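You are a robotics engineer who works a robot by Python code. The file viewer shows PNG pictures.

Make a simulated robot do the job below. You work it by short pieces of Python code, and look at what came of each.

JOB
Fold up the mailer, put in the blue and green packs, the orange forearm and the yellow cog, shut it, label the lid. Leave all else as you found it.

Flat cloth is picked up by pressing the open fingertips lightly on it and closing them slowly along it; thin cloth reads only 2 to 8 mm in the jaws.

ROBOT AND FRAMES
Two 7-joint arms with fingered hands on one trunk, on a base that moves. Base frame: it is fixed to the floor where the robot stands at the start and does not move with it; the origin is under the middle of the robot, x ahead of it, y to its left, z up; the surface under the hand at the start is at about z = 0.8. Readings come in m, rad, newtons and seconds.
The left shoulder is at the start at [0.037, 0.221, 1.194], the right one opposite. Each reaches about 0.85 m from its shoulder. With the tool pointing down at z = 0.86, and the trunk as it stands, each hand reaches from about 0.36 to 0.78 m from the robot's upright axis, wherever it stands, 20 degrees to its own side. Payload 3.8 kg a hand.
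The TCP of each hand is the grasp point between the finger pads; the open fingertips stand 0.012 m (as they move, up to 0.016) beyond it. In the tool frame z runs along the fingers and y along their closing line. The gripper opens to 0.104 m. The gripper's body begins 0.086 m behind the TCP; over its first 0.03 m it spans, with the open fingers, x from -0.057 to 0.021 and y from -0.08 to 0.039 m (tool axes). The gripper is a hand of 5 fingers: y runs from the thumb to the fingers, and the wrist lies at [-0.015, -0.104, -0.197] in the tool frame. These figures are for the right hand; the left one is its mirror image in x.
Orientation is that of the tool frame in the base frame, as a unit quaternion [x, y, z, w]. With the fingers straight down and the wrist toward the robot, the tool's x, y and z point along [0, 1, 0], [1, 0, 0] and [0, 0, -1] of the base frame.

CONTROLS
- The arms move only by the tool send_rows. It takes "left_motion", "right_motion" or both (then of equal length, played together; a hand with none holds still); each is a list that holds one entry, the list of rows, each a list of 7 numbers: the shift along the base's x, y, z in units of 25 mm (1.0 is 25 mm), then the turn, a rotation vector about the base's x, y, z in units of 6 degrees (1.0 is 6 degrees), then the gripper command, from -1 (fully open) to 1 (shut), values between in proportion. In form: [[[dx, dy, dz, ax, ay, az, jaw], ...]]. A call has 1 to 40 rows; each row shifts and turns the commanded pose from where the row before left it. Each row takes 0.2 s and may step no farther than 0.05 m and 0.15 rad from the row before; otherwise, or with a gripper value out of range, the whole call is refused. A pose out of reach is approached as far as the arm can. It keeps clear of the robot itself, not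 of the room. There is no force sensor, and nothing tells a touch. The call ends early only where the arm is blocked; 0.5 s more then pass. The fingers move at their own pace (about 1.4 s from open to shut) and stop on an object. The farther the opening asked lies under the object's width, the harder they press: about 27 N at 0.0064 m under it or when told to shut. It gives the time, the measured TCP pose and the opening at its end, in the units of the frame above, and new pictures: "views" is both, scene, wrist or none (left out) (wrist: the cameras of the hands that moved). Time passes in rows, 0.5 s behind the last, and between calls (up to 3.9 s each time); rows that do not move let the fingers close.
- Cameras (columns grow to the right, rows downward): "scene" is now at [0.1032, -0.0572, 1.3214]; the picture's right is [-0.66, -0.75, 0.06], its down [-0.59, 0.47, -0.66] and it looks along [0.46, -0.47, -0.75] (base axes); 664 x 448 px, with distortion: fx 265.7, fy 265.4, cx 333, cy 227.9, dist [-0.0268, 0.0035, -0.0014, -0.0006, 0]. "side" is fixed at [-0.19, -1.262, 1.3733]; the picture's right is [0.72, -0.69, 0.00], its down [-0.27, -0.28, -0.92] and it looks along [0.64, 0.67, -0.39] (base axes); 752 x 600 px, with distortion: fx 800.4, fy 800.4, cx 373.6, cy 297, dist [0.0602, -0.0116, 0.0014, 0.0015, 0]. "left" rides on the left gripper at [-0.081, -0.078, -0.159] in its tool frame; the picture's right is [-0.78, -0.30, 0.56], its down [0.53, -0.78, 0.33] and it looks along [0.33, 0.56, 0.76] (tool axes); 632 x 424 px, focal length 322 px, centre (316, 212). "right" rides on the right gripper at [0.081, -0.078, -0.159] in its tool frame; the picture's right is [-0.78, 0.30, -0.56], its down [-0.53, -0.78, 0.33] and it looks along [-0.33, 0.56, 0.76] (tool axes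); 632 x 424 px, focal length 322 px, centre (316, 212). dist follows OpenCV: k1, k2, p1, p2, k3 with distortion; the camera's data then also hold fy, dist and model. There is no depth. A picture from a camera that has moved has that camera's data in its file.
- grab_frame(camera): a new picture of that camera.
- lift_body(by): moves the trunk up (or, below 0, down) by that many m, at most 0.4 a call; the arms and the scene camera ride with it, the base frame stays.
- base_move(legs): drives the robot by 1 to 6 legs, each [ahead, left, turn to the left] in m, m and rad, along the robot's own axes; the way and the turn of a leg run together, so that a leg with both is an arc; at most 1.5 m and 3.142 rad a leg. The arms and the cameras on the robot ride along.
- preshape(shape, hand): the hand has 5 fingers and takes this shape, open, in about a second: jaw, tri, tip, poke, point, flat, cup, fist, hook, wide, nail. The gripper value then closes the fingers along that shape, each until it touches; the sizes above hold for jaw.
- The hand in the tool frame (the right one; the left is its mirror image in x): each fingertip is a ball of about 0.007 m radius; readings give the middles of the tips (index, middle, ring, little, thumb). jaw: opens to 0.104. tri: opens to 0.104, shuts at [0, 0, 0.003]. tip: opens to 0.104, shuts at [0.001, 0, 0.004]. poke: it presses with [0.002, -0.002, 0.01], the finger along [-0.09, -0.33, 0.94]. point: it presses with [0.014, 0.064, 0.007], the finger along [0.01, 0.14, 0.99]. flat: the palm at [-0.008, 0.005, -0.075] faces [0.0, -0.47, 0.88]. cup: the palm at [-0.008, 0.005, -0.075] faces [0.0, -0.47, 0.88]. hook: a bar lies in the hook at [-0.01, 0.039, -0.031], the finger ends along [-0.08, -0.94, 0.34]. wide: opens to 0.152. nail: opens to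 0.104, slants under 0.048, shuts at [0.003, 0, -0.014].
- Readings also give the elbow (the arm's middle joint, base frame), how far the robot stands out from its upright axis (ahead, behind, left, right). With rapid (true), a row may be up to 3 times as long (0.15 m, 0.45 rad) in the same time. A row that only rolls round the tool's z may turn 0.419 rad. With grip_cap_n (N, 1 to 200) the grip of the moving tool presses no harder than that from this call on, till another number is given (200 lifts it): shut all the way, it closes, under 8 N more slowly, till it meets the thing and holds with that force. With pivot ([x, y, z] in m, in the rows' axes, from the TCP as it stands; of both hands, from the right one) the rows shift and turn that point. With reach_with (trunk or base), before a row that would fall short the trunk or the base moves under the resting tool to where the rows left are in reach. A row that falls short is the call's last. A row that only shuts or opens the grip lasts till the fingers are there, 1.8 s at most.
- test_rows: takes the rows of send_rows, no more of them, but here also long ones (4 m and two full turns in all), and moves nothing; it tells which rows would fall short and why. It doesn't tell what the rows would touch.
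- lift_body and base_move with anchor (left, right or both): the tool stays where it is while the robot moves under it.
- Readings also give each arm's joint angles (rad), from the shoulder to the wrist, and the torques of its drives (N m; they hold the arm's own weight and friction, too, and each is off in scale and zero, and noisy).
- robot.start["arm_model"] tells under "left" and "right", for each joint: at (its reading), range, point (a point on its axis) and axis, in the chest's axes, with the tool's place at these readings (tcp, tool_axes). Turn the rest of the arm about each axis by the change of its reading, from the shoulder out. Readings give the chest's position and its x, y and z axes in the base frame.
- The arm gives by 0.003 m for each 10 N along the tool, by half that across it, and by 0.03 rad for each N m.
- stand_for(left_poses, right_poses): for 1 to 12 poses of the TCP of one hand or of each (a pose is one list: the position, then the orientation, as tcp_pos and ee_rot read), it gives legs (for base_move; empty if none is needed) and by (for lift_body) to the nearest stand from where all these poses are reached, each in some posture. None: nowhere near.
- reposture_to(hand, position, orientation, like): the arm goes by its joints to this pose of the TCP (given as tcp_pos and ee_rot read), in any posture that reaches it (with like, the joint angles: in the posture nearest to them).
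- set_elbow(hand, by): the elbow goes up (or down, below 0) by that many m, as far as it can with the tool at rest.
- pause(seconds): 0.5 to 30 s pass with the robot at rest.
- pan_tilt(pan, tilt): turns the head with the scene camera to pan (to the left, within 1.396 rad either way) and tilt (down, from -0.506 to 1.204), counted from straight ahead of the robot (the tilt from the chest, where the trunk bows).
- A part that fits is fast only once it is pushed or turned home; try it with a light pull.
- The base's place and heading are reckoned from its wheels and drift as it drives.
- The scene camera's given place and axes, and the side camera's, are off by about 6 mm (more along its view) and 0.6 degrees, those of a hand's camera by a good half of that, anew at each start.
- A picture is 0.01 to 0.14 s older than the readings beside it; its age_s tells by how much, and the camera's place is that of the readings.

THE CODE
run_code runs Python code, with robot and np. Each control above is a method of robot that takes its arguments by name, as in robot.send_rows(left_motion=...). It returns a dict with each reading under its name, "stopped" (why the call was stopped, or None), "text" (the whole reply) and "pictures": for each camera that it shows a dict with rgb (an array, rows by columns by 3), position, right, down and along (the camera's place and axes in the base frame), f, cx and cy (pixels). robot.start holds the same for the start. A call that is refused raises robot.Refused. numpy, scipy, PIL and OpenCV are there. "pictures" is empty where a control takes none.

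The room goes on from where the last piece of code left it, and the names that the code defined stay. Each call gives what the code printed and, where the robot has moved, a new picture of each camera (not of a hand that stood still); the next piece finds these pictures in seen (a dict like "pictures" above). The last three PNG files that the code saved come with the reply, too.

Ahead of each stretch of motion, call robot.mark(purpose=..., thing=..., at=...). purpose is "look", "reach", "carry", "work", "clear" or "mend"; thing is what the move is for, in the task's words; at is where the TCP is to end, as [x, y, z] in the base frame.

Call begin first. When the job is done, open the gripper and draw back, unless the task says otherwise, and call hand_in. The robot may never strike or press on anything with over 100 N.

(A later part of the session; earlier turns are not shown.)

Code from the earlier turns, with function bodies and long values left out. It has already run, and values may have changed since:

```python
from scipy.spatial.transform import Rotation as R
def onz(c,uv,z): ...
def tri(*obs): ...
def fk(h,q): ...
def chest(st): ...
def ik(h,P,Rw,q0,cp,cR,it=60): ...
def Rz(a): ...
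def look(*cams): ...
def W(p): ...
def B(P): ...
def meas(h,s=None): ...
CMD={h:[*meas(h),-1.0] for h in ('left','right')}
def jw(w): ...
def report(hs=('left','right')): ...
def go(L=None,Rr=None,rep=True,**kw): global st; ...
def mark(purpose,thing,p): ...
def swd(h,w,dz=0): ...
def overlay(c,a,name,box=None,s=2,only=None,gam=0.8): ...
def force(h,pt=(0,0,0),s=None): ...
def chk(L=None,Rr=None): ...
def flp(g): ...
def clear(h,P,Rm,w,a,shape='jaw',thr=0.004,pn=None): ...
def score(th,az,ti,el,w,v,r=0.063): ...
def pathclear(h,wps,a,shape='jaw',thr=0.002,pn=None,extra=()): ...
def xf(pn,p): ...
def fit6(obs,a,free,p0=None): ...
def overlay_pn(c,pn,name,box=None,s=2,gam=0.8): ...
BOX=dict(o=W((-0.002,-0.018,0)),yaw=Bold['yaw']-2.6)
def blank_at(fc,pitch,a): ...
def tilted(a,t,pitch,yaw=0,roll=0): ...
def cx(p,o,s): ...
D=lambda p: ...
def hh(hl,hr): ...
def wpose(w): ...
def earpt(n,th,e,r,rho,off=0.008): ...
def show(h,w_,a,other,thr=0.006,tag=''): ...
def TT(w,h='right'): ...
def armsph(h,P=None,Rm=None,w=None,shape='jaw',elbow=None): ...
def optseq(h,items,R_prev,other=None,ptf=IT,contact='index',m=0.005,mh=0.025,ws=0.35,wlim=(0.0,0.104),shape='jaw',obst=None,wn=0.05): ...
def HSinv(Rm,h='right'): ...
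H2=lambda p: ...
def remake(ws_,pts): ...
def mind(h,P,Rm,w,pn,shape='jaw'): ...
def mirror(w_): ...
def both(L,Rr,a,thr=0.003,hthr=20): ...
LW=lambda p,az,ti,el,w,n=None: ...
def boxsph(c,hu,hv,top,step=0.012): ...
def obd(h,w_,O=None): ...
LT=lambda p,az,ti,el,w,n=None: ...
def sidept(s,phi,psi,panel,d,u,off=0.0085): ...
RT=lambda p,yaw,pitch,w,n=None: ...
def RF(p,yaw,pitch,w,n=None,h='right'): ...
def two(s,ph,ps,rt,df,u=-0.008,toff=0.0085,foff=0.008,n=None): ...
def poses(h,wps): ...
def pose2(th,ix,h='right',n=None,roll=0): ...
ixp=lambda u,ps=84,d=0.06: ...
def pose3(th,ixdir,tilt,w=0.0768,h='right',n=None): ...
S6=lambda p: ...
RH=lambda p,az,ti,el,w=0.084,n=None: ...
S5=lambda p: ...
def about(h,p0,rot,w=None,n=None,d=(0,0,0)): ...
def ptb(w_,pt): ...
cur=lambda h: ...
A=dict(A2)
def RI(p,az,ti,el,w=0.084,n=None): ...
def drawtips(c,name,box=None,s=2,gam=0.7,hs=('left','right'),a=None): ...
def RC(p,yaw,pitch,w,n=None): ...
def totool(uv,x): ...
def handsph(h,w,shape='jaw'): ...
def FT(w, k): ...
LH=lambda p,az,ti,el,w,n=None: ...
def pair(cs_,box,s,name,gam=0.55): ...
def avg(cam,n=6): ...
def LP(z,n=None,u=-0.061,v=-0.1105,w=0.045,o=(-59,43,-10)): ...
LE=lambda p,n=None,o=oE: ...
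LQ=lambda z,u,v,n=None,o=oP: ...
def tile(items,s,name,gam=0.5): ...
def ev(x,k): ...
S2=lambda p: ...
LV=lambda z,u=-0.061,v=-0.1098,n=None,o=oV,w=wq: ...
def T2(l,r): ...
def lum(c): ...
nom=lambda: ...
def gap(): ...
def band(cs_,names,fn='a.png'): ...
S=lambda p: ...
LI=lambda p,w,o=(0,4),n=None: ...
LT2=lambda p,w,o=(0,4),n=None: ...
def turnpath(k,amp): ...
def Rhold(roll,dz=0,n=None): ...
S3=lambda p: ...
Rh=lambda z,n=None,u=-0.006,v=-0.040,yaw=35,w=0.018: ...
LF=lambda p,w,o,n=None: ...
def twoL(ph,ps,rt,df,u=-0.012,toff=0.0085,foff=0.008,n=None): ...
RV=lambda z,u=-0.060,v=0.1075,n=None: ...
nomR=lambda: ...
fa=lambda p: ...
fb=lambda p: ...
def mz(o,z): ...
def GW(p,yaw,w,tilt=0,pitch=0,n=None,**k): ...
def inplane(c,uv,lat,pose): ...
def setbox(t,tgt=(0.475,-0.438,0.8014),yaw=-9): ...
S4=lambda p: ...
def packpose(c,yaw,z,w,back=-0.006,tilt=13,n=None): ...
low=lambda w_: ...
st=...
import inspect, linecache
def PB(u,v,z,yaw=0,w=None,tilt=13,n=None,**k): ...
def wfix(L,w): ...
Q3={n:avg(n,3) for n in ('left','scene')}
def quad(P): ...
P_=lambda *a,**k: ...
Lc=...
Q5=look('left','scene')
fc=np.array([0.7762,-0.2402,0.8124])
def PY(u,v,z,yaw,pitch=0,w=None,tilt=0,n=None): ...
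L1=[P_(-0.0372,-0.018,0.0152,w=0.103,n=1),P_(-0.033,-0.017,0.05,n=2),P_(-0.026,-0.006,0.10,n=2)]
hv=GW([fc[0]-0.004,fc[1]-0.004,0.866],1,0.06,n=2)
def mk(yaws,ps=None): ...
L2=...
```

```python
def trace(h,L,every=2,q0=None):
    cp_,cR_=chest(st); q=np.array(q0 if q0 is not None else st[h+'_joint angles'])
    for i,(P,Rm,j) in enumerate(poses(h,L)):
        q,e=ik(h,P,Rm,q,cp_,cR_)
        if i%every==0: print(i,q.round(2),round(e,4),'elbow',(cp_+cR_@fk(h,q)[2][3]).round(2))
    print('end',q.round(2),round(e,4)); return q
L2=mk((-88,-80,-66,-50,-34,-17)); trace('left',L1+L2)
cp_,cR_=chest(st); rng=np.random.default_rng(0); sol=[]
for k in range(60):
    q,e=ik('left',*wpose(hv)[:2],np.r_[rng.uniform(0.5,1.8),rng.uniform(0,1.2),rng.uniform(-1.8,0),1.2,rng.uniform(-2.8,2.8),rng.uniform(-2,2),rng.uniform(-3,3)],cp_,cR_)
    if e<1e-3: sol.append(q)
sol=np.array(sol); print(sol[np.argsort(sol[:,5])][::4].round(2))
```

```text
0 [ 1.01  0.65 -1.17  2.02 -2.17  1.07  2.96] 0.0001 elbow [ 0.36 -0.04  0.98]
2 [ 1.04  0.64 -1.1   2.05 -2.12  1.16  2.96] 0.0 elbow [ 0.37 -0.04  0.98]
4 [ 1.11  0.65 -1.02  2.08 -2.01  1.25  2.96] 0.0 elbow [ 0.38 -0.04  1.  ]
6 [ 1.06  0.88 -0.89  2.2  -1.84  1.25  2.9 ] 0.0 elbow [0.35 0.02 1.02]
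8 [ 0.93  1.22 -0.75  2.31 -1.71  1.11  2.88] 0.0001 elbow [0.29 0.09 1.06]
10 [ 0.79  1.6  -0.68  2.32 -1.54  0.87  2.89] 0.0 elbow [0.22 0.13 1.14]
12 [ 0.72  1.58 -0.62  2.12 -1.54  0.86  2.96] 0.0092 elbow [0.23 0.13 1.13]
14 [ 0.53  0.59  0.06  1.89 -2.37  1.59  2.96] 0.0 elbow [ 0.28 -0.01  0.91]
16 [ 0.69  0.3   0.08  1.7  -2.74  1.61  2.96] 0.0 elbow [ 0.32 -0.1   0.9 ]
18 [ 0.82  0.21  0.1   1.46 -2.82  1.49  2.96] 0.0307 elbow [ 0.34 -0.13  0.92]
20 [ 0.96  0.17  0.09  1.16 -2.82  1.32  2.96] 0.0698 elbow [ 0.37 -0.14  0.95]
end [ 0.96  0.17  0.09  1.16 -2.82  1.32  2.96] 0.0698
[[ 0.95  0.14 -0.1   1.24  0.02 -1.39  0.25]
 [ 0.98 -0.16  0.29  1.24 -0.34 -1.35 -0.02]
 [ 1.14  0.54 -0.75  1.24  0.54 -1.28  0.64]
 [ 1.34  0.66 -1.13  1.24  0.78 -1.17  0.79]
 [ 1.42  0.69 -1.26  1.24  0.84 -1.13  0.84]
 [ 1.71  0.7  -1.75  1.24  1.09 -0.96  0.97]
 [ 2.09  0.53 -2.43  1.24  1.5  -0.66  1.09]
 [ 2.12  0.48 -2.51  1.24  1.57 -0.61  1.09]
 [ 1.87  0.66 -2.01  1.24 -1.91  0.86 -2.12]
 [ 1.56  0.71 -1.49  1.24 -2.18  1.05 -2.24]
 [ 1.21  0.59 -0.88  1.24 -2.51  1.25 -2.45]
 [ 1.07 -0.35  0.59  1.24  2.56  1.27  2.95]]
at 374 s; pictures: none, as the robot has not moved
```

```python
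ks=sorted([k for k in linecache.cache if k.startswith('code')],key=lambda k:int(k[4:]))
def jpath(h,q0,q1,w=0.06,a=A,n=12,thr=0.06):
    cp_,cR_=chest(st)
    for t in np.linspace(0,1,n+1):
        q=np.array(q0)*(1-t)+np.array(q1)*t; p,Rm,pts,axs=fk(h,q); P=cp_+cR_@p; Rw=cR_@Rm
        C,r,nm=handsph(h,w); X=P+C@Rw.T; c=clear(h,P,Rw,w,a,thr=thr); k=min(c,key=c.get) if c else None
        print(round(t,2),P.round(3),'xmax',(X[:,0]+r).max().round(3),'zmin',(X[:,2]-r).min().round(3),'y',(X[:,1]-r).min().round(3),(X[:,1]+r).max().round(3),k,c.get(k),'elbow',(cp_+cR_@pts[3]).round(2))
LS=[PY(-0.02,0.065,0.122,-90,w=0.09,tilt=9,n=2),PY(-0.016,0.15,0.122,-88,w=0.075,tilt=8,n=2),PY(0.0,0.235,0.12,-84,w=0.06,tilt=6,n=2),PY(0.03,0.27,0.118,-80,w=0.06,tilt=6,n=1)]
qS=trace('left',L1+LS,every=50)
hv=GW([fc[0]-0.012,fc[1],0.885],1,0.06,n=2)
qE,e=ik('left',*wpose(hv)[:2],[1.14,0.54,-0.75,1.24,0.54,-1.28,0.64],*chest(st)); print(qE,e)
jpath('left',qS,qE)
# where the charts stand
cs=Q3['scene']; print('chart foot',[onz(cs,p,0.8014).round(3) for p in [(0,151),(146,134)]], 'card foot', [onz(Q3['left'],cx(p,(0,0),2),0.8014).round(3) for p in [(447,42),(470,290),(485,485)]])
```

```text
0 [ 1.01  0.65 -1.17  2.02 -2.17  1.07  2.96] 0.0001 elbow [ 0.36 -0.04  0.98]
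end [ 0.79  1.55 -0.66  2.09 -1.25  0.99  2.36] 0.0
[ 1.1451  0.5701 -0.7332  1.3019  0.5617 -1.3347  0.6438] 4.463339260276936e-06
0.0 [ 0.518 -0.17   0.919] xmax 0.575 zmin 0.908 y -0.232 -0.027 ('flL', 'little') 46 elbow [0.23 0.13 1.12]
0.08 [ 0.559 -0.219  0.954] xmax 0.611 zmin 0.934 y -0.271 -0.029 ('flL', 'middle') 2 elbow [0.24 0.12 1.11]
0.17 [ 0.603 -0.251  0.998] xmax 0.652 zmin 0.969 y -0.296 -0.032 ('flL', 'index_tip') 22 elbow [0.26 0.12 1.09]
0.25 [ 0.65  -0.265  1.042] xmax 0.694 zmin 1.007 y -0.303 -0.038 None None elbow [0.27 0.11 1.07]
0.33 [ 0.697 -0.261  1.079] xmax 0.736 zmin 1.04 y -0.294 -0.045 None None elbow [0.29 0.09 1.06]
0.42 [ 0.742 -0.245  1.102] xmax 0.776 zmin 1.057 y -0.273 -0.055 None None elbow [0.3  0.08 1.05]
0.5 [ 0.782 -0.222  1.106] xmax 0.816 zmin 1.054 y -0.244 -0.066 None None elbow [0.32 0.07 1.04]
0.58 [ 0.815 -0.2    1.09 ] xmax 0.847 zmin 1.049 y -0.249 -0.081 None None elbow [0.33 0.05 1.03]
0.67 [ 0.835 -0.184  1.058] xmax 0.869 zmin 1.019 y -0.262 -0.097 None None elbow [0.34 0.03 1.02]
0.75 [ 0.841 -0.18   1.014] xmax 0.878 zmin 0.979 y -0.276 -0.115 None None elbow [0.36 0.01 1.01]
0.83 [ 0.831 -0.189  0.965] xmax 0.875 zmin 0.937 y -0.295 -0.128 None None elbow [ 0.37 -0.01  1.01]
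0.92 [ 0.805 -0.211  0.92 ] xmax 0.856 zmin 0.901 y -0.318 -0.151 None None elbow [ 0.38 -0.03  1.01]
1.0 [ 0.764 -0.24   0.885] xmax 0.825 zmin 0.874 y -0.344 -0.184 None None elbow [ 0.39 -0.06  1.01]
chart foot [array([0.891, 0.342, 0.801]), array([ 0.882, -0.023,  0.801])] card foot [array([ 0.865, -0.751,  0.801]), array([ 0.875, -0.473,  0.801]), array([ 0.883, -0.331,  0.801])]
at 374 s; pictures: none, as the robot has not moved
```

```python
for pts in ([(-0.02,0.065,0.135,-90),(-0.014,0.15,0.17,-88),(0.0,0.225,0.20,-84),(0.04,0.26,0.205,-80)],[(-0.02,0.065,0.122,-90),(-0.016,0.15,0.125,-88),(0.0,0.235,0.13,-84),(0.06,0.28,0.135,-78),(0.125,0.285,0.135,-72)]):
    LS=[PY(*p,w=w,tilt=8,n=2) for p,w in zip(pts,(0.09,0.075,0.06,0.06,0.06))]
    qS=trace('left',L1+LS,every=50); jpath('left',qS,qE,thr=0.1); both(L1+LS,None,A,thr=0.015); chk(L1+LS)
```

```text
0 [ 1.01  0.65 -1.17  2.02 -2.17  1.07  2.96] 0.0001 elbow [ 0.36 -0.04  0.98]
end [ 0.97  1.43 -0.54  2.06 -1.27  1.25  2.5 ] 0.0
0.0 [ 0.528 -0.18   1.006] xmax 0.583 zmin 0.995 y -0.242 -0.038 ('flL', 'ring') 51 elbow [0.25 0.12 1.11]
0.08 [ 0.556 -0.234  1.039] xmax 0.607 zmin 1.019 y -0.285 -0.039 ('flL', 'middle_tip') 47 elbow [0.27 0.11 1.1 ]
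0.17 [ 0.589 -0.272  1.083] xmax 0.635 zmin 1.054 y -0.315 -0.042 ('tuck', 'index_tip') 32 elbow [0.28 0.1  1.08]
0.25 [ 0.627 -0.291  1.129] xmax 0.669 zmin 1.093 y -0.327 -0.046 ('tuck', 'index_tip') 73 elbow [0.29 0.09 1.07]
0.33 [ 0.671 -0.291  1.168] xmax 0.709 zmin 1.127 y -0.322 -0.053 None None elbow [0.31 0.08 1.06]
0.42 [ 0.719 -0.277  1.191] xmax 0.753 zmin 1.117 y -0.302 -0.062 None None elbow [0.32 0.07 1.05]
0.5 [ 0.766 -0.253  1.191] xmax 0.798 zmin 1.106 y -0.273 -0.073 None None elbow [0.33 0.05 1.04]
0.58 [ 0.807 -0.228  1.168] xmax 0.839 zmin 1.094 y -0.255 -0.087 None None elbow [0.34 0.04 1.03]
0.67 [ 0.837 -0.209  1.124] xmax 0.869 zmin 1.083 y -0.268 -0.102 None None elbow [0.35 0.02 1.03]
0.75 [ 0.849 -0.2    1.064] xmax 0.885 zmin 1.028 y -0.282 -0.12 None None elbow [0.36 0.   1.02]
0.83 [ 0.841 -0.203  0.998] xmax 0.882 zmin 0.968 y -0.299 -0.136 None None elbow [ 0.37 -0.02  1.01]
0.92 [ 0.811 -0.218  0.935] xmax 0.861 zmin 0.915 y -0.32 -0.156 ('tuck', 'cam') 95 elbow [ 0.38 -0.04  1.01]
1.0 [ 0.764 -0.24   0.885] xmax 0.825 zmin 0.874 y -0.344 -0.184 ('table', 'middle_tip') 72 elbow [ 0.39 -0.06  1.01]
0  L {'table:index': 14, 'table:index_tip': 4, 'table:ring_tip': 13, 'table:middle_tip': 6, 'table:thumb_tip': 6, 'F:palm0': 13, 'F:index': 7, 'F:thumb': 7} R {}
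1  L {'F:index': 13} R {}
13 rows: ok
0 [ 1.01  0.65 -1.17  2.02 -2.17  1.07  2.96] 0.0001 elbow [ 0.36 -0.04  0.98]
end [ 0.94  1.25 -0.63  1.77 -1.47  1.19  2.43] 0.0
0.0 [ 0.613 -0.153  0.936] xmax 0.673 zmin 0.925 y -0.216 -0.017 ('flL', 'index') 64 elbow [0.29 0.1  1.07]
0.08 [ 0.641 -0.21   0.969] xmax 0.695 zmin 0.949 y -0.263 -0.025 ('flL', 'index') 54 elbow [0.3  0.09 1.06]
0.17 [ 0.671 -0.251  1.012] xmax 0.719 zmin 0.983 y -0.295 -0.034 ('tuck', 'index') 84 elbow [0.31 0.08 1.05]
0.25 [ 0.704 -0.273  1.057] xmax 0.747 zmin 1.022 y -0.31 -0.044 None None elbow [0.32 0.07 1.04]
0.33 [ 0.739 -0.276  1.096] xmax 0.777 zmin 1.056 y -0.308 -0.055 None None elbow [0.33 0.06 1.04]
0.42 [ 0.775 -0.265  1.122] xmax 0.809 zmin 1.065 y -0.291 -0.067 None None elbow [0.33 0.05 1.03]
0.5 [ 0.81  -0.244  1.127] xmax 0.842 zmin 1.06 y -0.266 -0.081 ('tuck', 'cam') 96 elbow [0.34 0.03 1.02]
0.58 [ 0.838 -0.222  1.112] xmax 0.87 zmin 1.056 y -0.264 -0.096 ('tuck', 'cam') 96 elbow [0.35 0.02 1.02]
0.67 [ 0.856 -0.205  1.077] xmax 0.889 zmin 1.037 y -0.276 -0.111 None None elbow [0.36 0.01 1.02]
0.75 [ 0.859 -0.197  1.029] xmax 0.895 zmin 0.994 y -0.289 -0.128 None None elbow [ 0.37 -0.01  1.01]
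0.83 [ 0.844 -0.202  0.975] xmax 0.887 zmin 0.947 y -0.304 -0.138 None None elbow [ 0.38 -0.02  1.01]
0.92 [ 0.812 -0.217  0.925] xmax 0.862 zmin 0.905 y -0.323 -0.157 ('flL', 'wrist') 93 elbow [ 0.38 -0.04  1.01]
1.0 [ 0.764 -0.24   0.885] xmax 0.825 zmin 0.874 y -0.344 -0.184 ('table', 'middle_tip') 72 elbow [ 0.39 -0.06  1.01]
0  L {'table:index': 14, 'table:index_tip': 4, 'table:ring_tip': 13, 'table:middle_tip': 6, 'table:thumb_tip': 6, 'F:palm0': 13, 'F:index': 7, 'F:thumb': 7} R {}
1  L {'F:index': 13} R {}
15 rows: ok
at 374 s; pictures: scene, side
```

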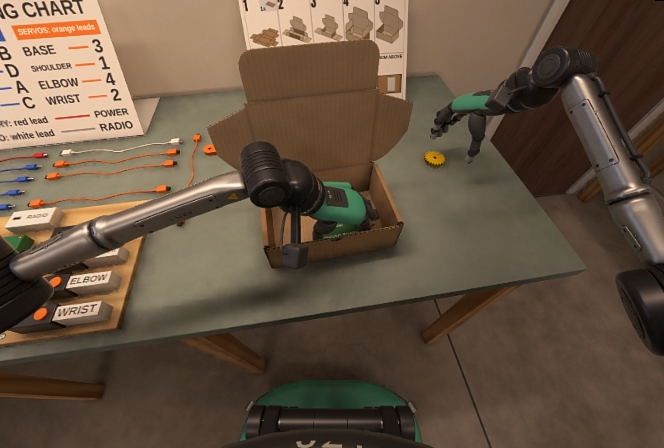

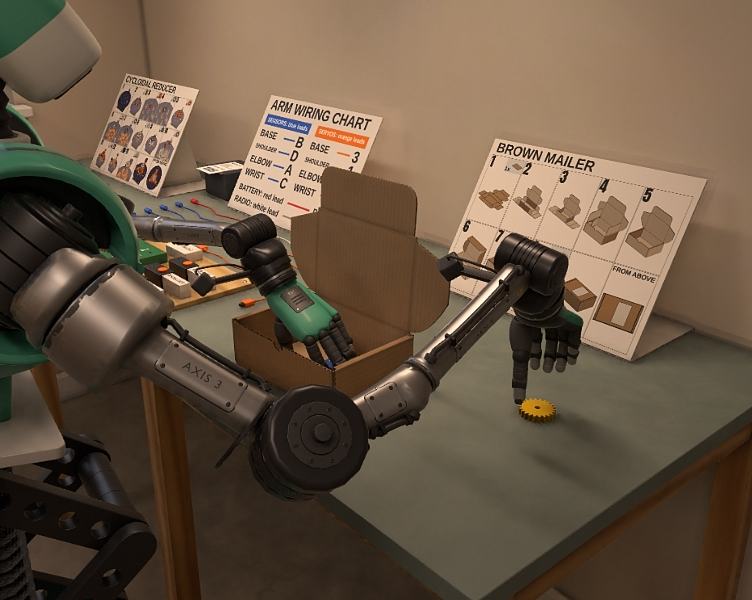

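```python
mark('clear','green pack',L1[-1]); go(L1,None,rep=False)
hv=GW([fc[0]-0.016,fc[1]+0.003,0.885],1,0.06,n=2)
mark('reach','orange forearm',hv); go(LS,None)
qE,e=ik('left',*wpose(hv)[:2],[1.14,0.54,-0.75,1.24,0.54,-1.28,0.64],*chest(st)); print(qE,e)
jpath('left',st['left_joint angles'],qE,thr=0.1)
Q6={n:avg(n,3) for n in ('scene',)}
overlay(Q6['scene'],A,'b.png',box=(190,90,430,290),s=5)
```

```text
left tcp [0.1239 0.2874 0.1348] err mm [-1.1  2.4 -0.2] deg 0.4 w 0.0596 
   index [0.1297 0.2507 0.1304] thumb [0.112  0.3239 0.1319] elbow [-0.2   0.55  0.28] 
   q [1.063, 1.3, -0.787, 1.775, -1.407, 1.145, 2.421] tau [9.77, 6.57, 8.07, 1.33, 0.46, -0.55, 0.14]
[ 1.1334  0.5905 -0.7262  1.3398  0.5675 -1.3487  0.6513] 9.349396506692363e-06
0.0 [ 0.613 -0.152  0.934] xmax 0.674 zmin 0.923 y -0.214 -0.015 ('flL', 'index') 66 elbow [0.28 0.1  1.08]
0.08 [ 0.642 -0.209  0.967] xmax 0.696 zmin 0.947 y -0.262 -0.025 ('flL', 'index') 55 elbow [0.3  0.09 1.07]
0.17 [ 0.673 -0.25   1.011] xmax 0.721 zmin 0.982 y -0.295 -0.035 ('tuck', 'index') 85 elbow [0.31 0.08 1.06]
0.25 [ 0.705 -0.273  1.056] xmax 0.748 zmin 1.021 y -0.311 -0.046 None None elbow [0.32 0.07 1.06]
0.33 [ 0.74  -0.278  1.095] xmax 0.778 zmin 1.056 y -0.311 -0.058 None None elbow [0.33 0.06 1.05]
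0.42 [ 0.776 -0.267  1.121] xmax 0.809 zmin 1.069 y -0.295 -0.071 None None elbow [0.34 0.05 1.04]
0.5 [ 0.809 -0.247  1.127] xmax 0.841 zmin 1.064 y -0.27 -0.084 ('tuck', 'cam') 93 elbow [0.35 0.04 1.03]
0.58 [ 0.836 -0.225  1.113] xmax 0.868 zmin 1.06 y -0.268 -0.099 ('tuck', 'cam') 93 elbow [0.35 0.02 1.03]
0.67 [ 0.853 -0.207  1.079] xmax 0.886 zmin 1.039 y -0.279 -0.114 ('tuck', 'cam') 98 elbow [0.36 0.01 1.02]
0.75 [ 0.855 -0.198  1.031] xmax 0.892 zmin 0.996 y -0.291 -0.13 None None elbow [ 0.37 -0.    1.02]
0.83 [ 0.841 -0.201  0.978] xmax 0.883 zmin 0.949 y -0.305 -0.139 None None elbow [ 0.38 -0.02  1.01]
0.92 [ 0.808 -0.215  0.926] xmax 0.858 zmin 0.906 y -0.322 -0.155 ('flL', 'wrist') 93 elbow [ 0.38 -0.03  1.01]
1.0 [ 0.76  -0.237  0.885] xmax 0.821 zmin 0.874 y -0.342 -0.181 ('table', 'middle_tip') 72 elbow [ 0.39 -0.05  1.  ]
at 379 s; pictures: scene, left, side, b.png
```

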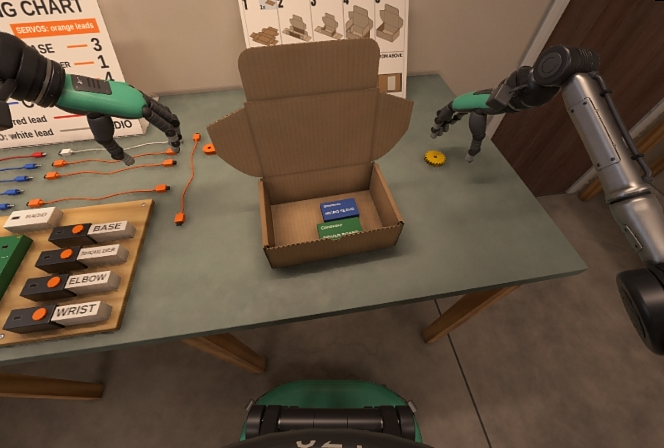

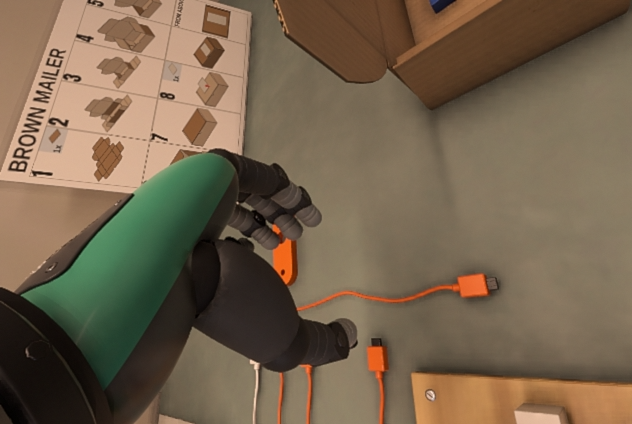

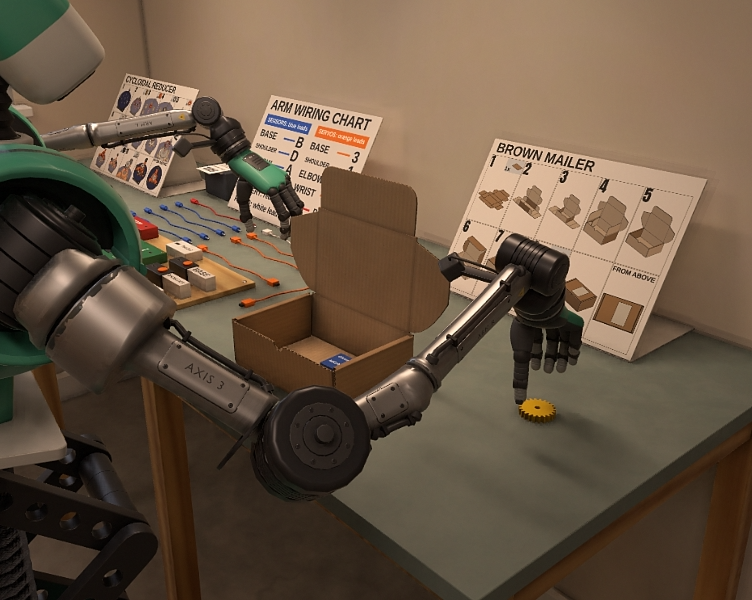

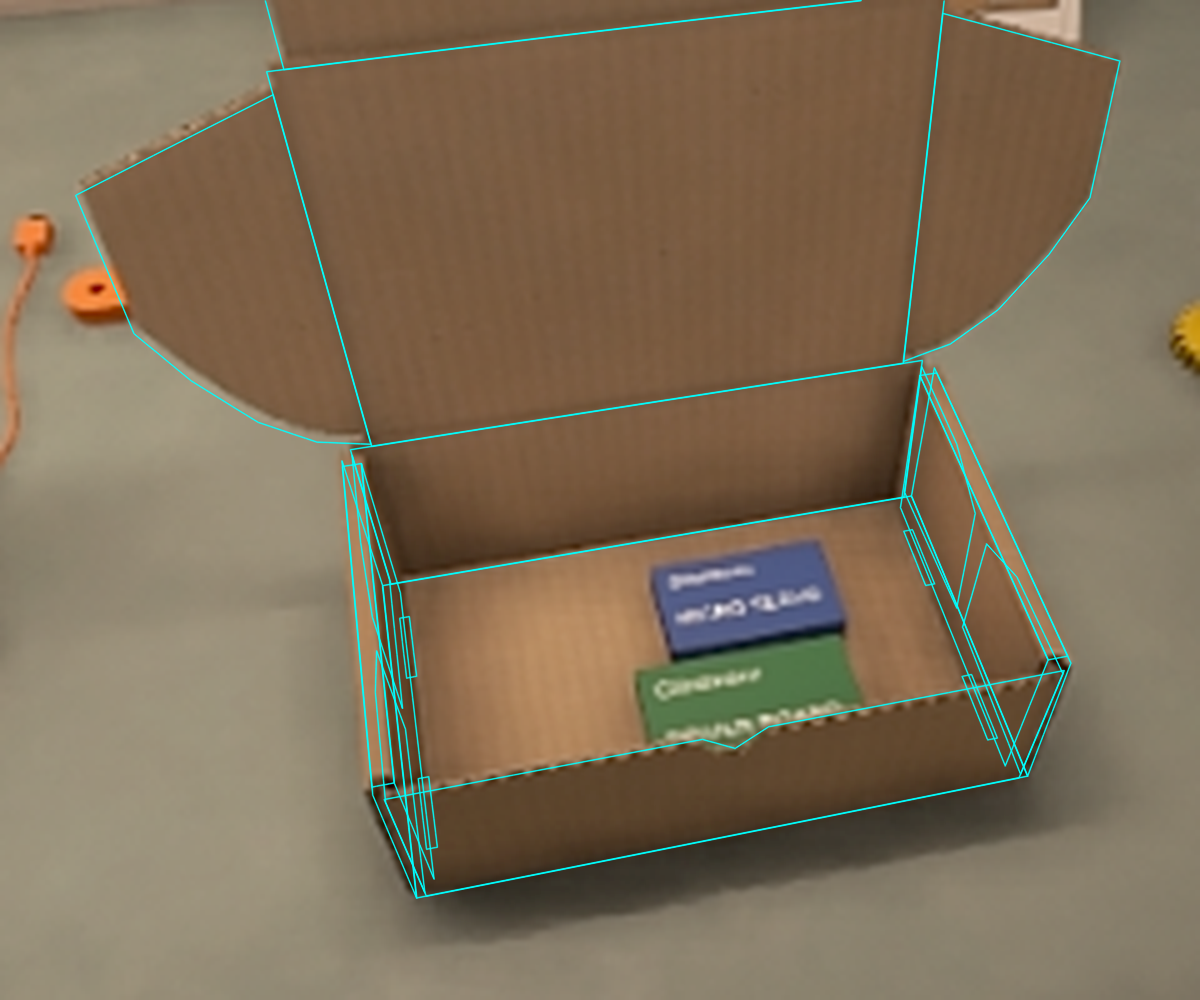

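```python
P,Rm,_=wpose(hv)
try:
    st=robot.reposture_to(hand='left',position=[float(x) for x in P],orientation=[float(x) for x in R.from_matrix(Rm).as_quat()],like=[float(x) for x in qE])
    print(st['stopped']); CMD['left'][:2]=[P,Rm]; report(['left'])
    Q7={n:avg(n,3) for n in ('left','scene')}; drawtips(Q7['left'],'a.png',s=2,hs=('left',))
except robot.Refused as e: print('refused',e)
```

```text
None
left tcp [0.2712 0.1985 0.0833] err mm [ 0.5 -0.2 -0.3] deg 0.3 w 0.0596 
   index [0.3078 0.192  0.0796] thumb [0.2327 0.1981 0.0806] elbow [-0.1   0.39  0.2 ] 
   q [1.127, 0.583, -0.716, 1.332, 0.56, -1.349, 0.644] tau [17.17, 2.33, 5.88, 4.36, -0.34, 0.64, 0.18]
at 383 s; pictures: scene, left, side, a.png
```

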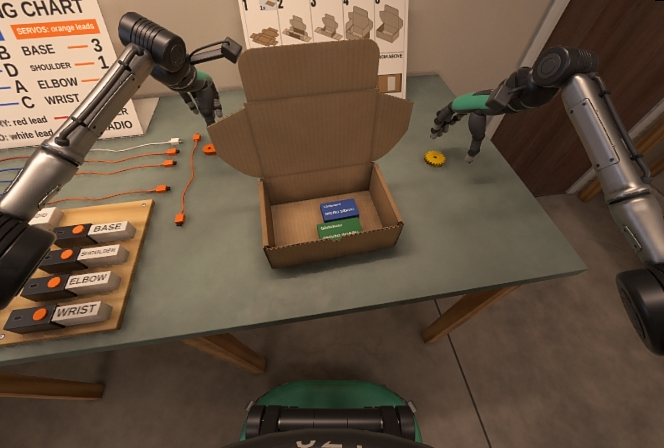

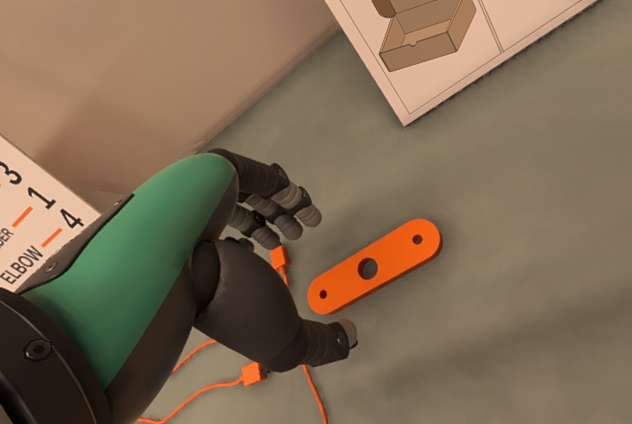

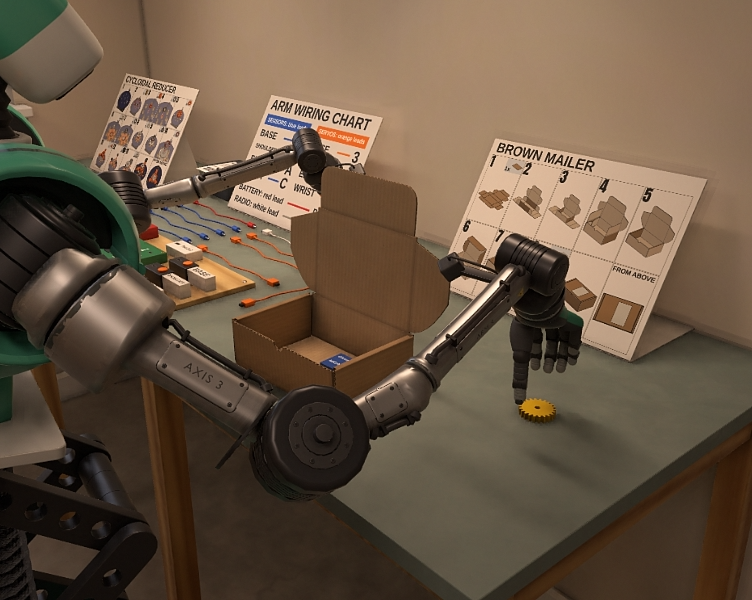

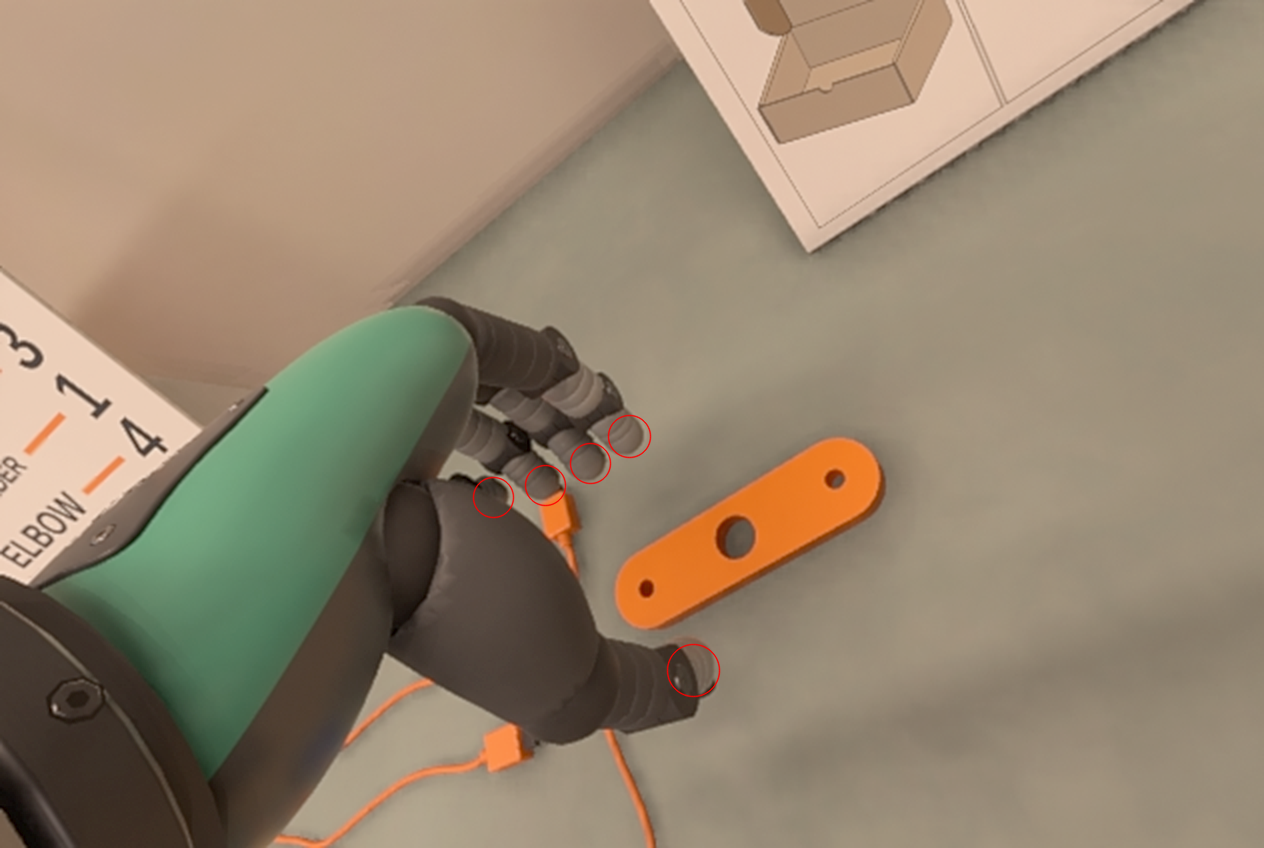

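```python
cl=Q7['left']
hs_=np.array([onz(cl,cx(p,(0,0),2),0.8124) for p in [(834.5,479),(736,537),(646.5,588)]]); print(hs_.round(4), np.degrees(np.arctan2(*(hs_[2]-hs_[0])[[1,0]]))-90)
print([onz(cl,cx(p,(0,0),2),0.8124).round(4) for p in [(715,503),(757,568)]])
print(tri((cl,cx((834.5,479),(0,0),2)),(Q3['left'],cx((604.5,474),(0,0),2))), tri((cl,cx((736,537),(0,0),2)),(Q3['left'],cx((626.5,571),(0,0),2))))
fc=np.array([hs_[1][0],hs_[1][1],0.8124]); fy=np.degrees(np.arctan2(*(hs_[2]-hs_[0])[[1,0]]))-90
cogc=np.array([0.6306,-0.7288,0.8134])
gl=GW([fc[0],fc[1]-0.003,0.8135],fy,0.056,n=2); gl0=GW([fc[0]-0.002,fc[1]-0.003,0.835],fy,0.056,n=2); gl2=dict(gl,j=jw(0.024),n=1)
d=Rz(20)@np.array([0,1,0.])
gr=GW(np.r_[cogc[:2]+0.0025*d[:2],0.8135],20,0.074,n=2); gr0=GW(np.r_[cogc[:2]+0.0025*d[:2]-0.004*(Rz(20)@[1,0,0])[:2],0.838],20,0.076,n=2); gr2=dict(gr,j=jw(0.038),n=1)
print(swd('left',gl),swd('right',gr)); both([gl0,gl,1,gl2],[gr0,gr,1,gr2],A,thr=0.02); chk([gl0,gl,1,gl2],[gr0,gr,1,gr2])
```

```text
[[ 0.7778 -0.2845  0.8124]
 [ 0.7765 -0.2403  0.8124]
 [ 0.7759 -0.1954  0.8124]] 1.2320186636360546
[array([ 0.7936, -0.2376,  0.8124]), array([ 0.7617, -0.2432,  0.8124])]
(array([ 0.7777, -0.2846,  0.8119]), [0.4, 0.3]) (array([ 0.7768, -0.24  ,  0.8118]), [0.0, 0.0])
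0.551 0.538
2  L {'table:index_tip': 12, 'table:ring_tip': 15, 'table:middle_tip': 11, 'table:middle': 20, 'table:thumb_tip': 13} R {'table:ring_tip': 17, 'table:middle_tip': 13, 'table:index_tip': 14, 'table:thumb_tip': 15}
3  L {'table:index': 10, 'table:index_tip': 2, 'table:ring_tip': 5, 'table:middle_tip': 1, 'table:ring': 13, 'table:middle': 9, 'table:little_tip': 19, 'table:thumb': 12, 'table:thumb_tip': 2} R {'table:index': 11, 'table:index_tip': 2, 'table:ring_tip': 5, 'table:middle_tip': 1, 'table:ring': 14, 'table:middle': 10, 'table:little_tip': 19, 'table:thumb': 13, 'table:thumb_tip': 2}
4  L {'table:index': 10, 'table:index_tip': 2, 'table:ring_tip': 5, 'table:middle_tip': 1, 'table:ring': 13, 'table:middle': 9, 'table:little_tip': 19, 'table:thumb': 12, 'table:thumb_tip': 2} R {'table:index': 11, 'table:index_tip': 2, 'table:ring_tip': 5, 'table:middle_tip': 1, 'table:ring': 14, 'table:middle': 10, 'table:little_tip': 19, 'table:thumb': 13, 'table:thumb_tip': 2}
5  L {'table:index': 8, 'table:index_tip': 1, 'table:ring_tip': 4, 'table:middle_tip': 0, 'table:ring': 11, 'table:middle': 7, 'table:little_tip': 18, 'table:thumb': 11, 'table:thumb_tip': 2} R {'table:index': 9, 'table:index_tip': 1, 'table:ring_tip': 4, 'table:middle_tip': 0, 'table:ring': 12, 'table:middle': 8, 'table:little_tip': 18, 'table:thumb': 12, 'table:thumb_tip': 2}
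6 rows: ok
at 383 s; pictures: scene, side
```

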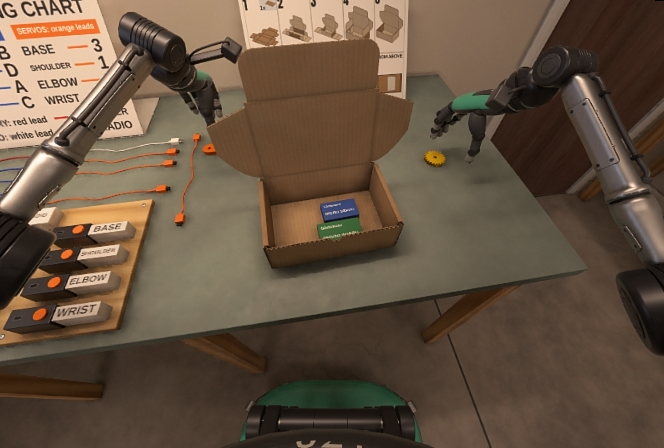

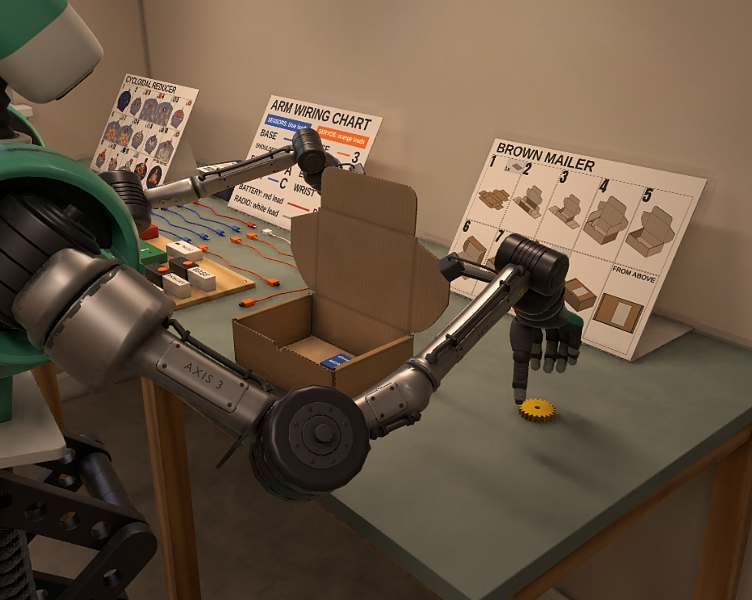

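```python
gl=GW([fc[0],fc[1]-0.003,0.8128],fy,0.056,n=2); gl2=dict(gl,j=jw(0.022),n=1)
mark('reach','orange forearm',gl)
go([gl0,gl,1,gl2],None,grip_cap_n=12); print(st['left_fingertips'],force('left'))
PF=B(meas('left')[0])
Lc=[PY(0.275,0.2,0.04,0,n=2),PY(0.225,0.235,0.078,-8,n=2),PY(0.15,0.265,0.105,-18,-4,n=2),PY(0.075,0.27,0.12,-28,-10,n=2),PY(0.015,0.225,0.128,-32,-14,n=2),PY(0.0,0.145,0.128,-26,-13,n=2),PY(-0.003,0.06,0.122,-14,-9,n=2),PY(-0.008,-0.008,0.105,-3,-4,n=2),PY(-0.016,-0.02,0.065,0,0,n=2),PY(-0.019,-0.02,0.04,0,0,n=2),PY(-0.019,-0.02,0.0275,0,0,n=1)]
both(wfix(Lc,0.032),None,A,thr=0.02); print([swd('left',x) for x in Lc]); chk(Lc)
```

```text
left tcp [0.2855 0.1902 0.01  ] err mm [-1.3 -2.1 -1.4] deg 0.3 w 0.0298 
   index [0.3066 0.1837 0.0054] thumb [0.2641 0.1897 0.0084] elbow [-0.1   0.37  0.18] 
   q [1.073, 0.508, -0.747, 1.162, 0.497, -1.173, 0.639] tau [16.82, 2.2, 5.86, 4.57, -0.27, 0.68, 0.23]
[[-0.0065, 0.0211, 0.0045], [0.0107, 0.0207, 0.0023], [0.0265, 0.0194, 0.0001], [0.0417, 0.0186, -0.0114], [-0.0006, -0.0214, 0.0017]] (array([-0. ,  0.1,  0.4]), array([ 0.1 , -0.07,  0.22, -0.28,  0.03, -0.02,  0.05]))
0  L {'table:ring_tip': 18, 'table:middle_tip': 14, 'table:index_tip': 15, 'table:thumb_tip': 15} R {}
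10  L {'flL:middle': 19, 'flL:ring': 14, 'flL:little': 18} R {}
11  L {'flL:ring': 17, 'flL:little': 8, 'flL:palm2': 20} R {}
12  L {'flL:little': 13} R {}
13  L {'lid:little': 18} R {}
17  L {'F:thumb': 19} R {}
18  L {'F:thumb': 14} R {}
19  L {'F:thumb': 10} R {}
20  L {'table:ring_tip': 20, 'table:middle_tip': 16, 'table:index_tip': 17, 'table:thumb_tip': 17, 'F:thumb': 10} R {}
[0.533, 0.476, 0.417, 0.37, 0.327, 0.324, 0.346, 0.381, 0.384, 0.388, 0.391]
21 rows: ok
at 386 s; pictures: scene, left, side
```

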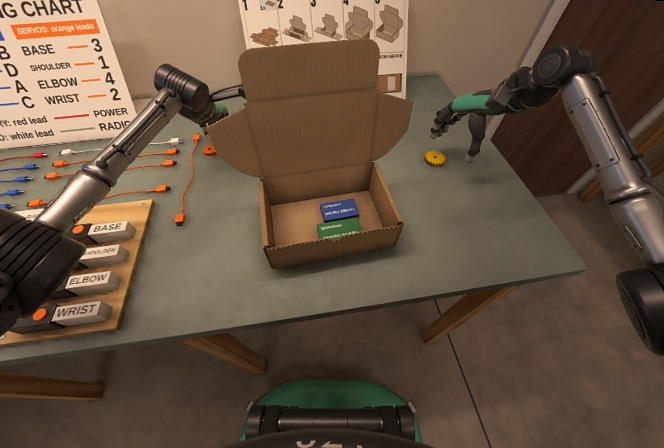

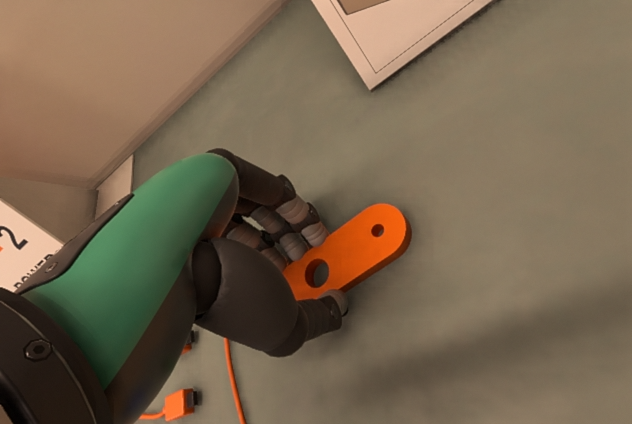

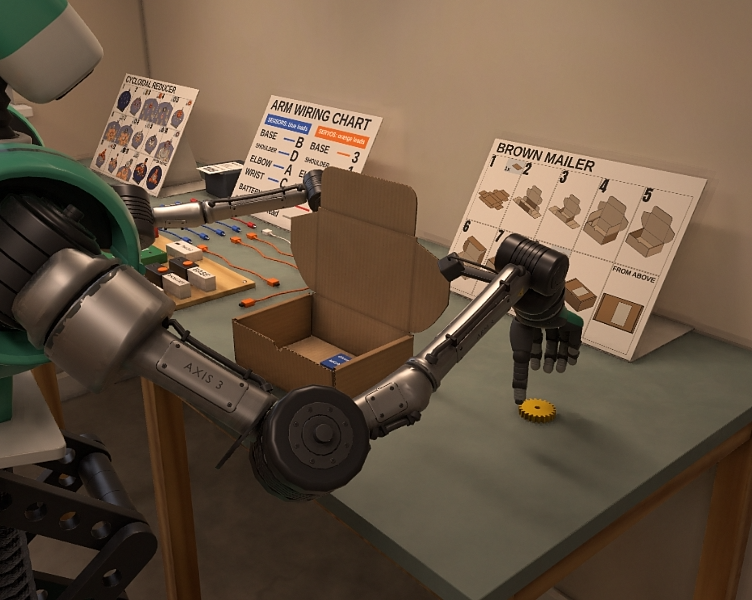

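```python
Lc=[PY(0.275,0.2,0.04,0,n=2),PY(0.225,0.235,0.078,-8,n=2),PY(0.15,0.268,0.105,-18,-4,n=2),PY(0.07,0.272,0.12,-28,-10,n=2),PY(0.002,0.228,0.128,-33,-14,n=2),PY(-0.014,0.145,0.128,-27,-13,n=2),PY(-0.012,0.06,0.122,-14,-9,n=2),PY(-0.012,-0.008,0.105,-3,-4,n=2),PY(-0.017,-0.021,0.065,0,0,n=2),PY(-0.02,-0.021,0.04,0,0,n=2),PY(-0.02,-0.021,0.0268,0,0,n=1)]
both(wfix(Lc,0.032),None,A,thr=0.016)
if chk(Lc):
    mark('carry','orange forearm',Lc[-1]); go(Lc[:2],None); print(st['left_fingertips'])
    if st['left_grip_width']>0.027:
        Q8=look('left'); go(Lc[2:],None); print(force('left'))
Q9=look('left','scene')
overlay(Q9['scene'],A,'a.png',box=(190,90,430,290),s=5)
```

```text
0  L {'table:middle_tip': 14, 'table:index_tip': 15, 'table:thumb_tip': 15} R {}
18  L {'F:thumb': 14} R {}
19  L {'F:thumb': 9} R {}
20  L {'table:middle_tip': 15, 'F:thumb': 9} R {}
21 rows: ok
left tcp [0.2267 0.2346 0.0773] err mm [ 1.7 -0.4 -0.7] deg 0.2 w 0.0283 
   index [0.2467 0.2253 0.0728] thumb [0.2061 0.2366 0.0738] elbow [-0.14  0.45  0.19] 
   q [0.955, 0.773, -0.623, 1.59, 0.688, -1.325, 0.545] tau [14.69, 4.52, 7.22, 4.11, -0.25, 0.72, 0.15]
[[-0.0065, 0.0211, 0.0045], [0.0107, 0.0207, 0.0023], [0.0265, 0.0194, 0.0001], [0.0417, 0.0186, -0.0114], [-0.0008, -0.0207, 0.0035]]
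left tcp [-0.0201 -0.0208  0.0287] err mm [-0.1  0.2  1.9] deg 0.1 w 0.0284 
   index [ 0.0002 -0.0271  0.0247] thumb [-0.0414 -0.0192  0.0266] elbow [-0.1   0.32  0.17] 
   q [1.138, 0.358, -1.347, 1.976, 0.393, -1.824, 1.571] tau [10.87, -1.45, 5.33, 2.49, -0.1, 0.01, 0.28]
(array([0.7, 0.2, 4.8]), array([-0.26, -0.49,  0.66, -0.55,  0.09, -0.09,  0.14]))
at 391 s; pictures: scene, left, side, a.png
```

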